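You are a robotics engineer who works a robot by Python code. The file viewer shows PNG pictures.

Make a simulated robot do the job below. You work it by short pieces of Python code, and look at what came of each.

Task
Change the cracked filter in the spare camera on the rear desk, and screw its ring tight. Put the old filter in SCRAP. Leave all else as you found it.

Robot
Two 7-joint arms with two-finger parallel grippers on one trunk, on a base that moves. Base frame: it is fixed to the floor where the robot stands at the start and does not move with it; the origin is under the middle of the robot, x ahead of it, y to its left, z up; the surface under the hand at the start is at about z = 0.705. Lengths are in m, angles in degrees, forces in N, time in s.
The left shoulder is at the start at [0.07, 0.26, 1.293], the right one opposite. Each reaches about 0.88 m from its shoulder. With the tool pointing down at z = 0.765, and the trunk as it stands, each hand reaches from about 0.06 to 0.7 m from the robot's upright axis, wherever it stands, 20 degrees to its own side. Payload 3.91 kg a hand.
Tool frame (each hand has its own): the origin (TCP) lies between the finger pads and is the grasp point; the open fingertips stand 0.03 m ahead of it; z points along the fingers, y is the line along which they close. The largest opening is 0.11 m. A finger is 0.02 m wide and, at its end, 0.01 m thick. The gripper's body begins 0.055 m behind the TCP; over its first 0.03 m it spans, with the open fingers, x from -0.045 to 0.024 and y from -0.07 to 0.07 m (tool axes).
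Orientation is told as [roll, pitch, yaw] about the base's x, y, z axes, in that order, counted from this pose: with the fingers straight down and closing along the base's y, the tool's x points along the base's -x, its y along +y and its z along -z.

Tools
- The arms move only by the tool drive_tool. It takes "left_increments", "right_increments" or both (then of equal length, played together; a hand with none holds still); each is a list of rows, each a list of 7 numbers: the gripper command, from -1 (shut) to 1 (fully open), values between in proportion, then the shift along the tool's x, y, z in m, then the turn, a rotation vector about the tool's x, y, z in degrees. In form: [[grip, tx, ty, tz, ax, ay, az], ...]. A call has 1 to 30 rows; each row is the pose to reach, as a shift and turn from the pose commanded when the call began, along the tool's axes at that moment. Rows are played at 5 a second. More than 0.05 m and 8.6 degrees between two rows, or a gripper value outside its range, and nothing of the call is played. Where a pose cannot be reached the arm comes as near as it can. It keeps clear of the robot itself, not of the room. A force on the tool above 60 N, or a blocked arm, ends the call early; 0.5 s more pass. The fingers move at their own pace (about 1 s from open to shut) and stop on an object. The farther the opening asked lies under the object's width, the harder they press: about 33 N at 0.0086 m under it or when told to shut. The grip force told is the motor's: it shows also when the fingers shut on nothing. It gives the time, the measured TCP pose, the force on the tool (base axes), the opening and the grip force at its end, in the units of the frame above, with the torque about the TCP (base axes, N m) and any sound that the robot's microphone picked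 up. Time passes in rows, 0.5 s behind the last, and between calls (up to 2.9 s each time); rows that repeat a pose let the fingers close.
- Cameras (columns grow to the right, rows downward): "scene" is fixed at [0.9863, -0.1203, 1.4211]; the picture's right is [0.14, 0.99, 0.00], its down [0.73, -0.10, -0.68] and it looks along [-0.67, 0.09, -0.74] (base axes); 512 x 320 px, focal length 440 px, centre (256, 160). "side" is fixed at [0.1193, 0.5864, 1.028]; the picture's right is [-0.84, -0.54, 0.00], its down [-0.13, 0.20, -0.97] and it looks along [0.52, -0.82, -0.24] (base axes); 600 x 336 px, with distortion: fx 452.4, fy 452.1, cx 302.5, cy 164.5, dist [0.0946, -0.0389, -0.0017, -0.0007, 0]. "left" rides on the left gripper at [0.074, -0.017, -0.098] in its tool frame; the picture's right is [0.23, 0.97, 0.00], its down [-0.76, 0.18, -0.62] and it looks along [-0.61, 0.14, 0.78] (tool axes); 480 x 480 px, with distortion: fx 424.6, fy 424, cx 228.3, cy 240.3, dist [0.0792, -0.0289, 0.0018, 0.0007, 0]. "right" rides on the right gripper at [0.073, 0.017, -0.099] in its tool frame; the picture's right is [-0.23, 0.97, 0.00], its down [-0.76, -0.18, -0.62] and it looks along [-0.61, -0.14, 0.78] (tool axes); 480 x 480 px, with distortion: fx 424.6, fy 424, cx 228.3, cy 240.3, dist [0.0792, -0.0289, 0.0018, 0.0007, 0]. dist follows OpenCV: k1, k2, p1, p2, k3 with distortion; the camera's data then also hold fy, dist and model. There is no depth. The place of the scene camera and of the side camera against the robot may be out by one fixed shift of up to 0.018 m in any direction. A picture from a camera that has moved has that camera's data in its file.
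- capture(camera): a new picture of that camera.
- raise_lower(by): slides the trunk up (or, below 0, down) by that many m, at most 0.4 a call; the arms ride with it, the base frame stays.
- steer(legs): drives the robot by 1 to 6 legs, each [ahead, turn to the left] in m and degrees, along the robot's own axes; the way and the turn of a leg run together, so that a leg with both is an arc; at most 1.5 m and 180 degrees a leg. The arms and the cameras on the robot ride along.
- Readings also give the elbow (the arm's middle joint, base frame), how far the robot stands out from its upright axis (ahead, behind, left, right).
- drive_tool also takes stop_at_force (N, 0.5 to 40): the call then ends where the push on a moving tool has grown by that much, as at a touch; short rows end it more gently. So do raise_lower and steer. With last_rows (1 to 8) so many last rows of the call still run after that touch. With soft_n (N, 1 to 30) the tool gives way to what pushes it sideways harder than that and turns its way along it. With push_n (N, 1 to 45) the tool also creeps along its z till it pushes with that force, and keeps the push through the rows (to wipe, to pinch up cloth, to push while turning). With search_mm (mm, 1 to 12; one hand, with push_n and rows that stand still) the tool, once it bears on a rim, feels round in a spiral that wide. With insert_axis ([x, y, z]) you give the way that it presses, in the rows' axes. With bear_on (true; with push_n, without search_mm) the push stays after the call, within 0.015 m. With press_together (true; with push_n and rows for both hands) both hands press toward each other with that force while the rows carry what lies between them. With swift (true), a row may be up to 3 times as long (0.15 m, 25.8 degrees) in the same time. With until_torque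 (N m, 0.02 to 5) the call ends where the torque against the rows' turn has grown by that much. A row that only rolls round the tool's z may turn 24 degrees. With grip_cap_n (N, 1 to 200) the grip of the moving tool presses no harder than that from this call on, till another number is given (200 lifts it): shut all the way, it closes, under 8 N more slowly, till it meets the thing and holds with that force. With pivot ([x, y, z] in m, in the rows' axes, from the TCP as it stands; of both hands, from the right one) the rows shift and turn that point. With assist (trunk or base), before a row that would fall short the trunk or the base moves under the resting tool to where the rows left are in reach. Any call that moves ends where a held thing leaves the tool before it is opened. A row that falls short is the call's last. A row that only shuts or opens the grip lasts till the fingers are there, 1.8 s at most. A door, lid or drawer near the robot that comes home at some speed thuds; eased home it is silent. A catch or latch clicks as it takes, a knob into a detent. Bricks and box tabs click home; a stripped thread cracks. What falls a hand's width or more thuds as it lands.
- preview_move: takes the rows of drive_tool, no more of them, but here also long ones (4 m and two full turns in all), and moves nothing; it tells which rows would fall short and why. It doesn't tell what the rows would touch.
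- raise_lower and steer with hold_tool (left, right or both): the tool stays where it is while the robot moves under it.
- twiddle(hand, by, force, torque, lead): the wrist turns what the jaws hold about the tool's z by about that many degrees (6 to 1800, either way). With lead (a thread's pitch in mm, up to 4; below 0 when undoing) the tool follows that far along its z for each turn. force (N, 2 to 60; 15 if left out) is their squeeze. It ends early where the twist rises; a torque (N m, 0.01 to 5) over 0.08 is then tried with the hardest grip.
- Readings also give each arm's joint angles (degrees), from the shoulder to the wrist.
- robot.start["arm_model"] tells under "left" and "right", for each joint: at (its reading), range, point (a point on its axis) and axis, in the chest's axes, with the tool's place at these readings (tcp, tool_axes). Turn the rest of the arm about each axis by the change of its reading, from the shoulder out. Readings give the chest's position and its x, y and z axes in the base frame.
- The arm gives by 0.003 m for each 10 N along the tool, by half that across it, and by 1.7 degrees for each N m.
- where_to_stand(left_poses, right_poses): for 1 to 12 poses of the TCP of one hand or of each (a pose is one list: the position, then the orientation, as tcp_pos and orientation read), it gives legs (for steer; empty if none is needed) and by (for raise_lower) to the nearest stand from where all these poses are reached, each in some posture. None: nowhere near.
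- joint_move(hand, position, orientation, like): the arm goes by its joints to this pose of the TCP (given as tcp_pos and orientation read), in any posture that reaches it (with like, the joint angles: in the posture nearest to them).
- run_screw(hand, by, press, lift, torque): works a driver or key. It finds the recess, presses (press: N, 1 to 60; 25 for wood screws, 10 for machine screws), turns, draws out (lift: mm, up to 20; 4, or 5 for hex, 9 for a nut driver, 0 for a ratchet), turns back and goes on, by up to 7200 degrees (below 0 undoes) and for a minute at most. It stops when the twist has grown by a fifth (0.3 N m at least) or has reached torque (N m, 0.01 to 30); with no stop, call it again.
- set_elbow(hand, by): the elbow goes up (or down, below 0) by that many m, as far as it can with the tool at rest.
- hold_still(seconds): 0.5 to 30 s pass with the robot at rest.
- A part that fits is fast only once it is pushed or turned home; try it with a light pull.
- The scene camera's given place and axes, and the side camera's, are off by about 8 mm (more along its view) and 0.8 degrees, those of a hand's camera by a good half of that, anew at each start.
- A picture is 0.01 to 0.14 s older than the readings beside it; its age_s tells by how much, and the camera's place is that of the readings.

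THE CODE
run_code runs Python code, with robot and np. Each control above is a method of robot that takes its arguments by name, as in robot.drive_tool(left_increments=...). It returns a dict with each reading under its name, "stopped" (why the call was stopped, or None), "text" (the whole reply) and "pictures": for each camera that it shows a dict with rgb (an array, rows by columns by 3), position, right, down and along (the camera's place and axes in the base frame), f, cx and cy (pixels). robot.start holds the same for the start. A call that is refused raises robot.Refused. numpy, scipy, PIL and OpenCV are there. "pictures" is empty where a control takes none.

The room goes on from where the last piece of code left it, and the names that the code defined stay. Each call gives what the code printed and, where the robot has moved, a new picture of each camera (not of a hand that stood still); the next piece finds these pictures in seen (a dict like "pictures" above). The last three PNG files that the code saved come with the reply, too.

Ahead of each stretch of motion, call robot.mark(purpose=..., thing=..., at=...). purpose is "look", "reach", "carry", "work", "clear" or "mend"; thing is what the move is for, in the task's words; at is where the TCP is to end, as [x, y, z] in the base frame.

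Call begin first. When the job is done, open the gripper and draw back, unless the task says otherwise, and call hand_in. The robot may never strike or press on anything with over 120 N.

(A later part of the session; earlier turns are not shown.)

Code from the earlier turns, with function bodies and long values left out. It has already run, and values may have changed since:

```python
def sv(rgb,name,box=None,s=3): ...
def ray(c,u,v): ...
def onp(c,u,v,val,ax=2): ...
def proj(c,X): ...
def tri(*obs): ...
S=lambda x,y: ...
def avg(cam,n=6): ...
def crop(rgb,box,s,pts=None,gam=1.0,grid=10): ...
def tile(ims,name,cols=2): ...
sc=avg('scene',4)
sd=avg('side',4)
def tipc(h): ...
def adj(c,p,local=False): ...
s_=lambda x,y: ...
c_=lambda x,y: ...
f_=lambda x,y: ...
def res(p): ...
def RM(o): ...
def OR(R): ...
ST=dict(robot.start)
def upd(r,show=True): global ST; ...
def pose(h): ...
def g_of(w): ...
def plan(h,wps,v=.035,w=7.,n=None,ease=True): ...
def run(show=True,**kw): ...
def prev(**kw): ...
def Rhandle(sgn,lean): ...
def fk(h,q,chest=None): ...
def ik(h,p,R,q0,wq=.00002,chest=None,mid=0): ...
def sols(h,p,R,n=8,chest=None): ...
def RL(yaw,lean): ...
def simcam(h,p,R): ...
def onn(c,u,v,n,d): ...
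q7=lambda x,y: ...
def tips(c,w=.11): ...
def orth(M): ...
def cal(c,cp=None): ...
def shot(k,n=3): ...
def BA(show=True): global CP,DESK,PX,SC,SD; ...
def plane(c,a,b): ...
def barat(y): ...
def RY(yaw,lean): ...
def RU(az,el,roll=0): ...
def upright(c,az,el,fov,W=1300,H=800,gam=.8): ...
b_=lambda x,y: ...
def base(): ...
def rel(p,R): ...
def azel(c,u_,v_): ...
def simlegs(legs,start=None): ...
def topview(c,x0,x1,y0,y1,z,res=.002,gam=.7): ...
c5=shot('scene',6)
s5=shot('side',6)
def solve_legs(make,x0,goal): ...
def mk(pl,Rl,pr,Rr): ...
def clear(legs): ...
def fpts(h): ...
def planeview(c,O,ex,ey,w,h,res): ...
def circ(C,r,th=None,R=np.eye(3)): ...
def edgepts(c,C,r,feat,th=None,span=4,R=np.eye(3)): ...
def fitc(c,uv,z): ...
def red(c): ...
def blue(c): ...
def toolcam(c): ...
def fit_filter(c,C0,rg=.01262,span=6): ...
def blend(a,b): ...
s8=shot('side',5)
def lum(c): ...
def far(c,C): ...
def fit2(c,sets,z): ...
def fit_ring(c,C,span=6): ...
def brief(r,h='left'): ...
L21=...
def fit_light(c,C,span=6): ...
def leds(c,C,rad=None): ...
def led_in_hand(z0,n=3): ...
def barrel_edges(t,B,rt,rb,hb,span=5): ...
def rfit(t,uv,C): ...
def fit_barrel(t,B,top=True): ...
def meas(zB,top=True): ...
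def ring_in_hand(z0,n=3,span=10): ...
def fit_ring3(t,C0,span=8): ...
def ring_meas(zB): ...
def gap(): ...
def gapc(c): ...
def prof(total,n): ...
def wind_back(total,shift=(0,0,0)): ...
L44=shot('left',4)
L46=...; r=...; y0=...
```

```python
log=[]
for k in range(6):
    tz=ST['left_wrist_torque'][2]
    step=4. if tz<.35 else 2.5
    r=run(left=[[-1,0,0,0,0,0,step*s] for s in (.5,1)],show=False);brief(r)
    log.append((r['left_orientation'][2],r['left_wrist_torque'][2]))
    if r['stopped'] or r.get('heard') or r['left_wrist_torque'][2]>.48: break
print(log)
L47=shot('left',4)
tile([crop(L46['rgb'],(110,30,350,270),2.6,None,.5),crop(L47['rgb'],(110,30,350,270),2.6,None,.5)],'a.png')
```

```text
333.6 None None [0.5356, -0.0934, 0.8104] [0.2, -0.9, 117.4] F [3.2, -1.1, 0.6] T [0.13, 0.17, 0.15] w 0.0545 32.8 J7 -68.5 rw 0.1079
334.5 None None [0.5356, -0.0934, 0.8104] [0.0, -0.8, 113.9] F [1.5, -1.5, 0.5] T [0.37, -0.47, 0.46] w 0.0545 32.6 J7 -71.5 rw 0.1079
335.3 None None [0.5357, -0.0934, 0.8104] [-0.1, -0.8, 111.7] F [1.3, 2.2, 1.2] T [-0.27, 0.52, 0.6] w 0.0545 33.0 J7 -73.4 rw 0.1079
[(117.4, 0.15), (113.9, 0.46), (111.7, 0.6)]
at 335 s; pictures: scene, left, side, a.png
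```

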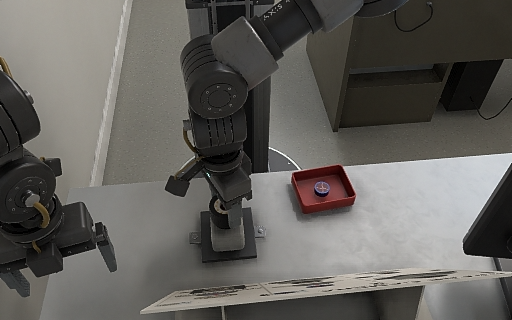

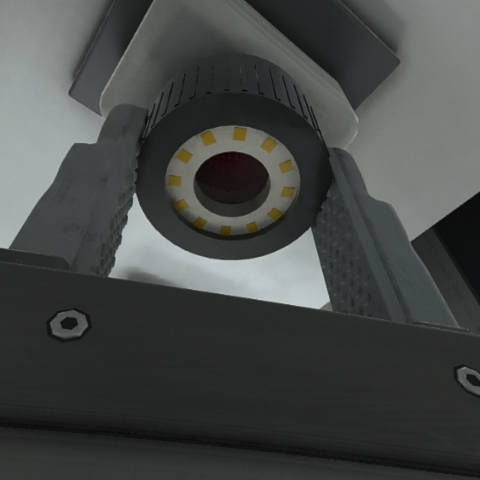

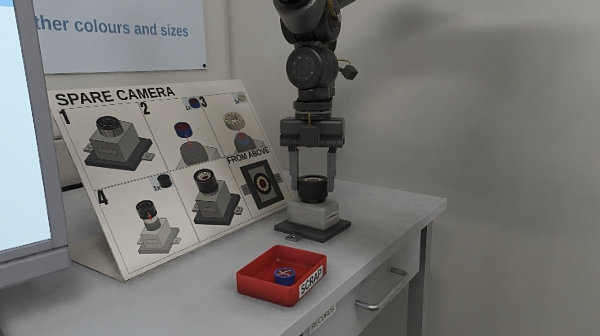

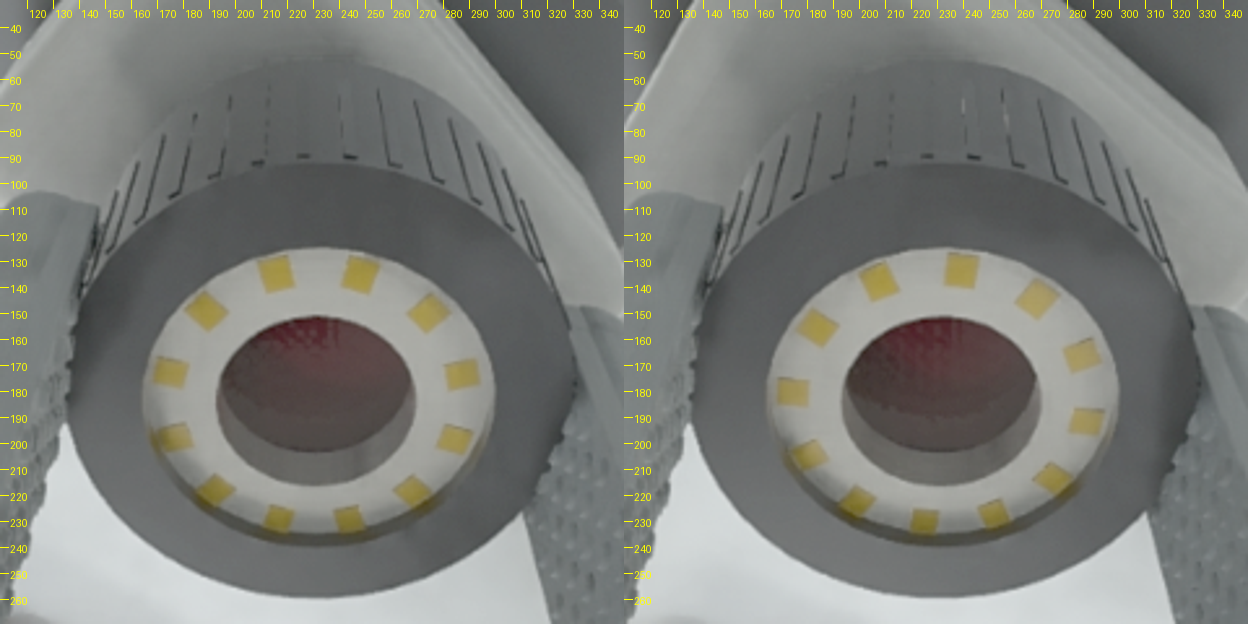

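```python
r=run(left=[[-1,0,0,0,0,0,1.2]],show=False);brief(r)
if not r['stopped'] and not r.get('heard') and r['left_wrist_torque'][2]>.5:
    robot.mark(purpose='clear',thing="spare camera's ring",at=[.50,.12,.95])
    g=g_of(.075)
    r=run(left=[[g,0,0,0,0,0,0]],show=False);brief(r)
    p0,Ra=pose('left')
    rows=plan('left',[(p0+[0,0,.05],None,None),([.525,-.02,.92],RY(135,0),1),([.50,.12,.95],RY(170,0),1)],v=.03);prev(left=rows)
    r=run(left=rows)
    s22=shot('side',8);c22=shot('scene',8)
    tile([crop(s5['rgb'],(220,160,440,336),2.8,None,.6,0),crop(s22['rgb'],(220,160,440,336),2.8,None,.6,0),crop(c5['rgb'],(180,155,365,275),3.3,None,.6,0),crop(c22['rgb'],(180,155,365,275),3.3,None,.6,0)],'a.png')
    tile([crop(s5['rgb'],(285,165,345,210),10,None,.55),crop(s22['rgb'],(285,165,345,210),10,None,.55),crop(c5['rgb'],(196,185,256,230),10,None,.55),crop(c22['rgb'],(196,185,256,230),10,None,.55)],'b.png')
    tile([crop(blend(sc,c22),(0,0,512,320),2.2,grid=0),crop(blend(sd,s22),(0,0,600,336),1.9,grid=0)],'c.png',1)
```

```text
335.9 None None [0.5357, -0.0934, 0.8104] [0.1, -0.8, 110.8] F [-2.6, 0.8, 0.1] T [0.05, -0.39, 0.65] w 0.0545 33.1 J7 -74.3 rw 0.1079
337.1 None None [0.5361, -0.093, 0.8101] [0.1, -0.9, 109.1] F [-0.24, 0.0, 0.04] T [0.03, 0.02, 0.0] w 0.0756 0.0 J7 -75.7 rw 0.1079
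every row is in reach
Traceback (most recent call last):
  File "code98", line 9, in <module>
    r=run(left=rows)
  File "code6", line 34, in run
    r=robot.drive_tool(**a,**kw)
Refused: row 6 steps farther than a row can; nothing moved
at 337 s; pictures: scene, left, side
```

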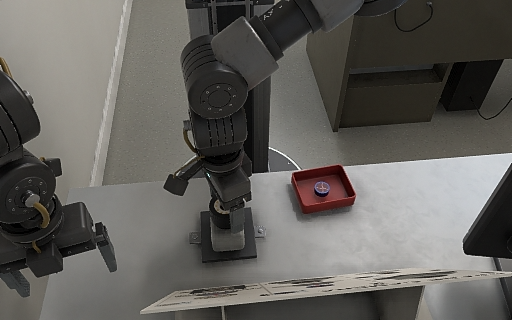

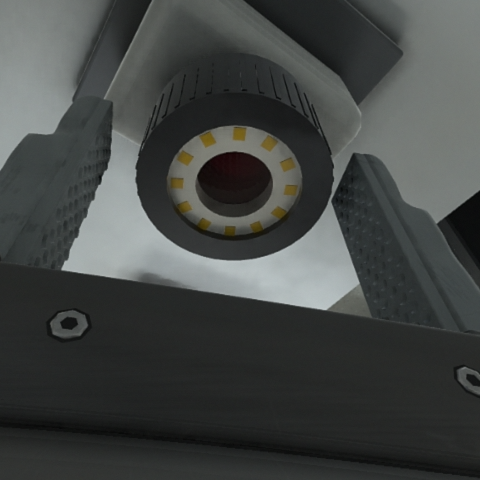

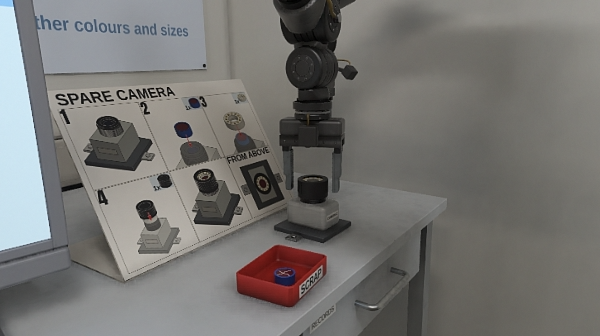

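```python
p0,Ra=pose('left')
robot.mark(purpose='clear',thing="spare camera's ring",at=[.52,.11,.95])
rows=plan('left',[(p0+[0,0,.05],None,None),([.53,-.02,.92],None,1),([.52,.11,.95],None,1)],v=.028);prev(left=rows)
r=run(left=rows)
s22=shot('side',8);c22=shot('scene',8)
tile([crop(s5['rgb'],(220,160,440,336),2.8,None,.6,0),crop(s22['rgb'],(220,160,440,336),2.8,None,.6,0),crop(c5['rgb'],(180,155,365,275),3.3,None,.6,0),crop(c22['rgb'],(180,155,365,275),3.3,None,.6,0)],'a.png')
tile([crop(s5['rgb'],(285,165,345,210),10,None,.55),crop(s22['rgb'],(285,165,345,210),10,None,.55),crop(c5['rgb'],(196,185,256,230),10,None,.55),crop(c22['rgb'],(196,185,256,230),10,None,.55)],'b.png')
tile([crop(blend(sc,c22),(0,0,512,320),2.2,grid=0),crop(blend(sd,s22),(0,0,600,336),1.9,grid=0)],'c.png',1)
```

```text
every row is in reach
time_s: 340.3
left_tcp_pos: [0.52, 0.1112, 0.9487]
left_orientation: [0.2, -0.7, 109.0]
left_force: [-0.6, 0.3, -0.9]
left_wrist_torque: [-0.01, -0.02, 0.0]
left_width: 0.1095
left_finger_force: 0.0
left_joint angles: [92.8, 20.3, -112.6, 114.4, -69.7, -5.9, -66.4]
left_elbow: [0.5234, 0.325, 1.3033]
right_tcp_pos: [0.6613, -0.3265, 0.8701]
right_orientation: [-0.1, 0.1, 10.4]
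right_force: [0.3, 0.0, 0.4]
right_wrist_torque: [-0.01, -0.01, 0.02]
right_width: 0.1079
right_finger_force: 0.0
right_joint angles: [82.8, 25.5, -113.3, 68.3, -63.2, 3.3, 122.5]
right_elbow: [0.479, -0.4364, 1.2408]
left joints allow a turn about the tool's z of: [110.0, -240.0]
trunk travel left (down, up): [-0.806, 0.134]
robot x, y, heading: [0.0754, -0.0293, -2.0]
stands out: [0.649, 0.284, 0.434, 0.48]
chest position: [0.0779, -0.0235, 1.2954]
chest axes: [[0.9994, -0.0359, -0.0003], [0.0359, 0.9994, 0.0003], [0.0003, -0.0003, 1.0]]
at 340 s; pictures: scene, left, side, a.png, b.png, c.png
```

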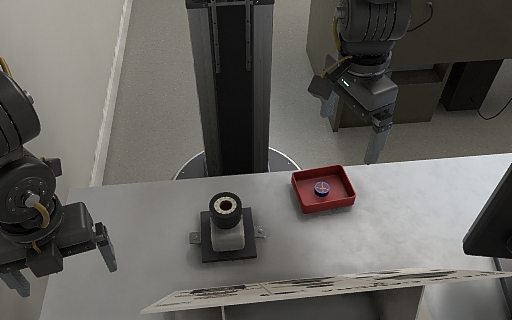

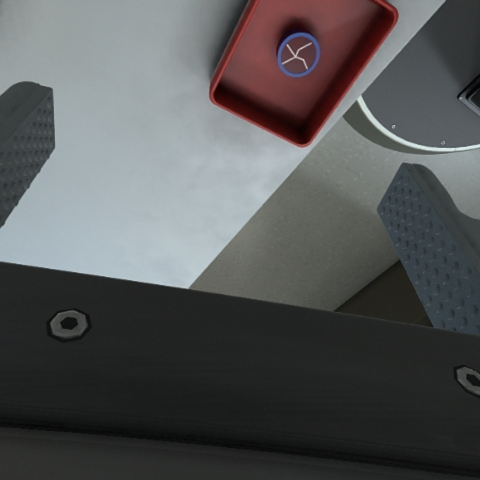

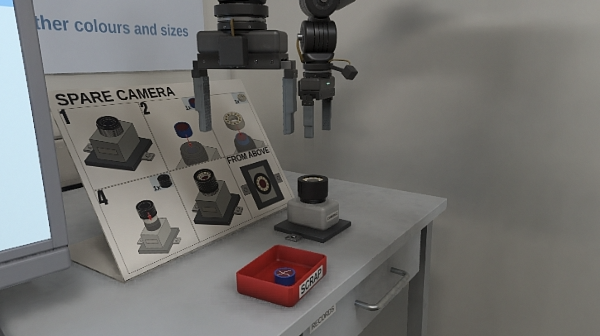

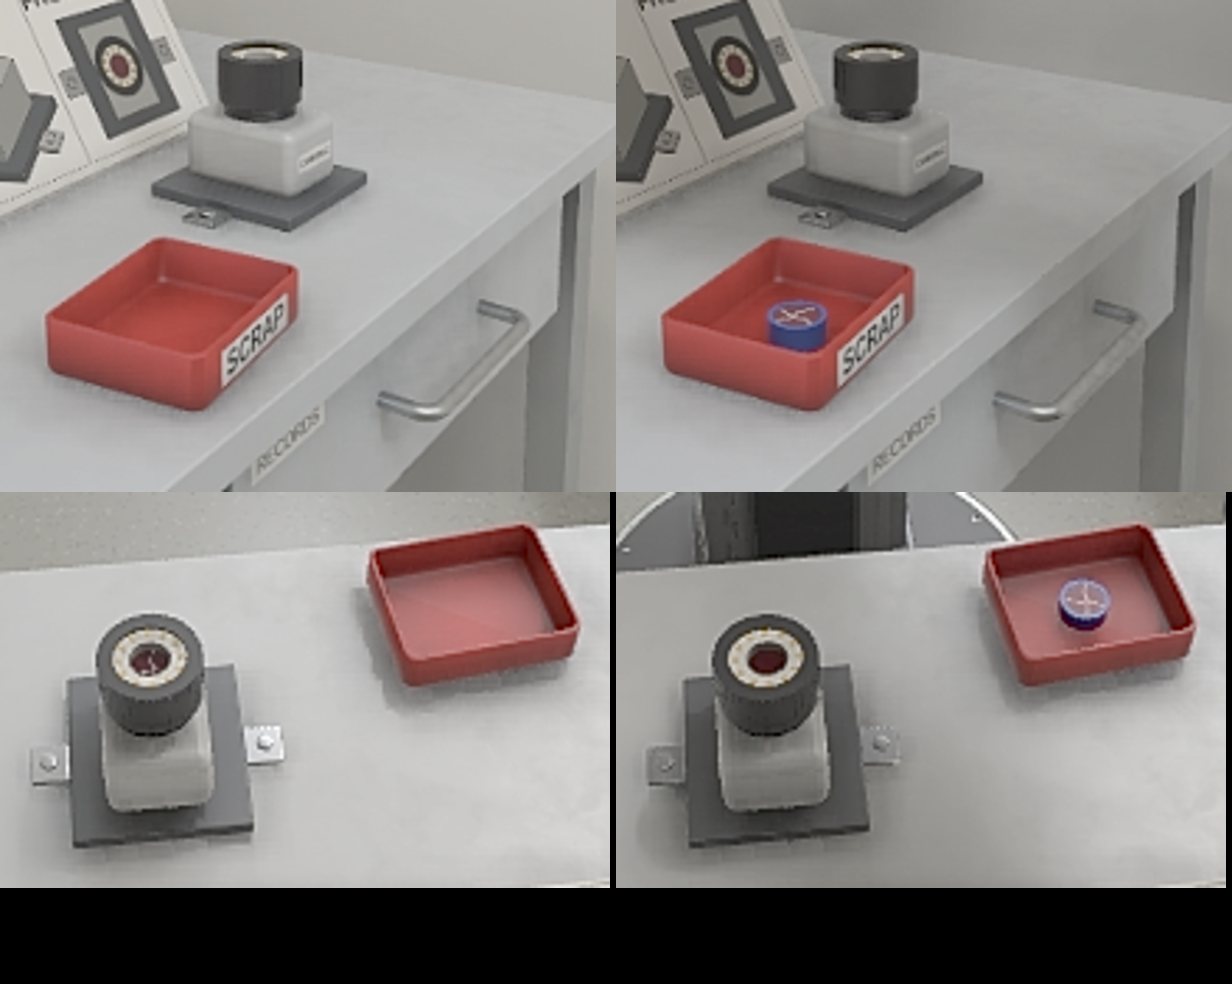

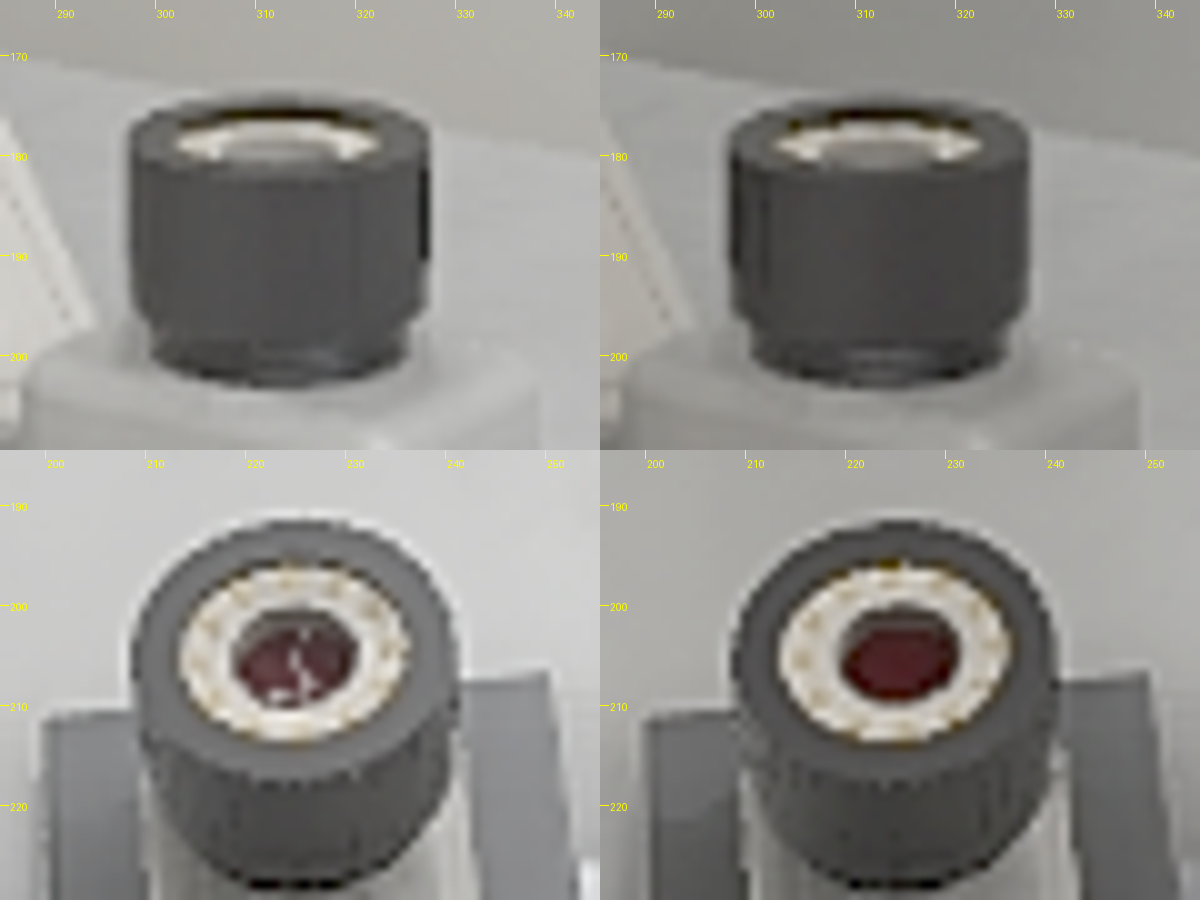

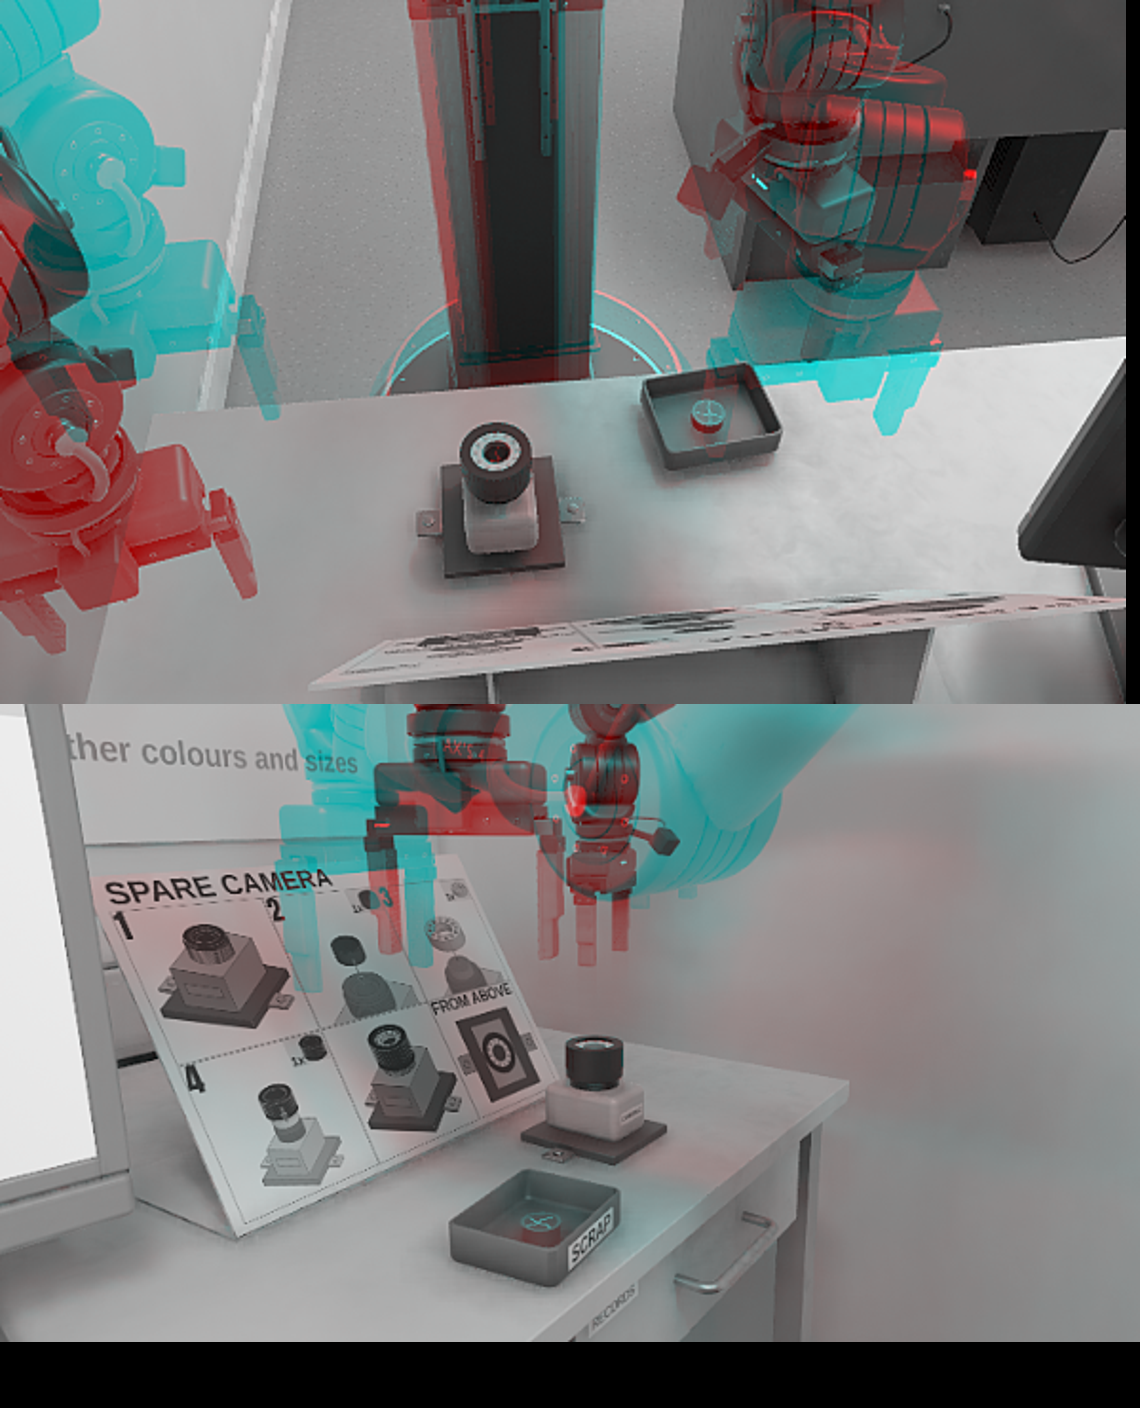

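Request:
hand_in()

```text
Handed in.
```

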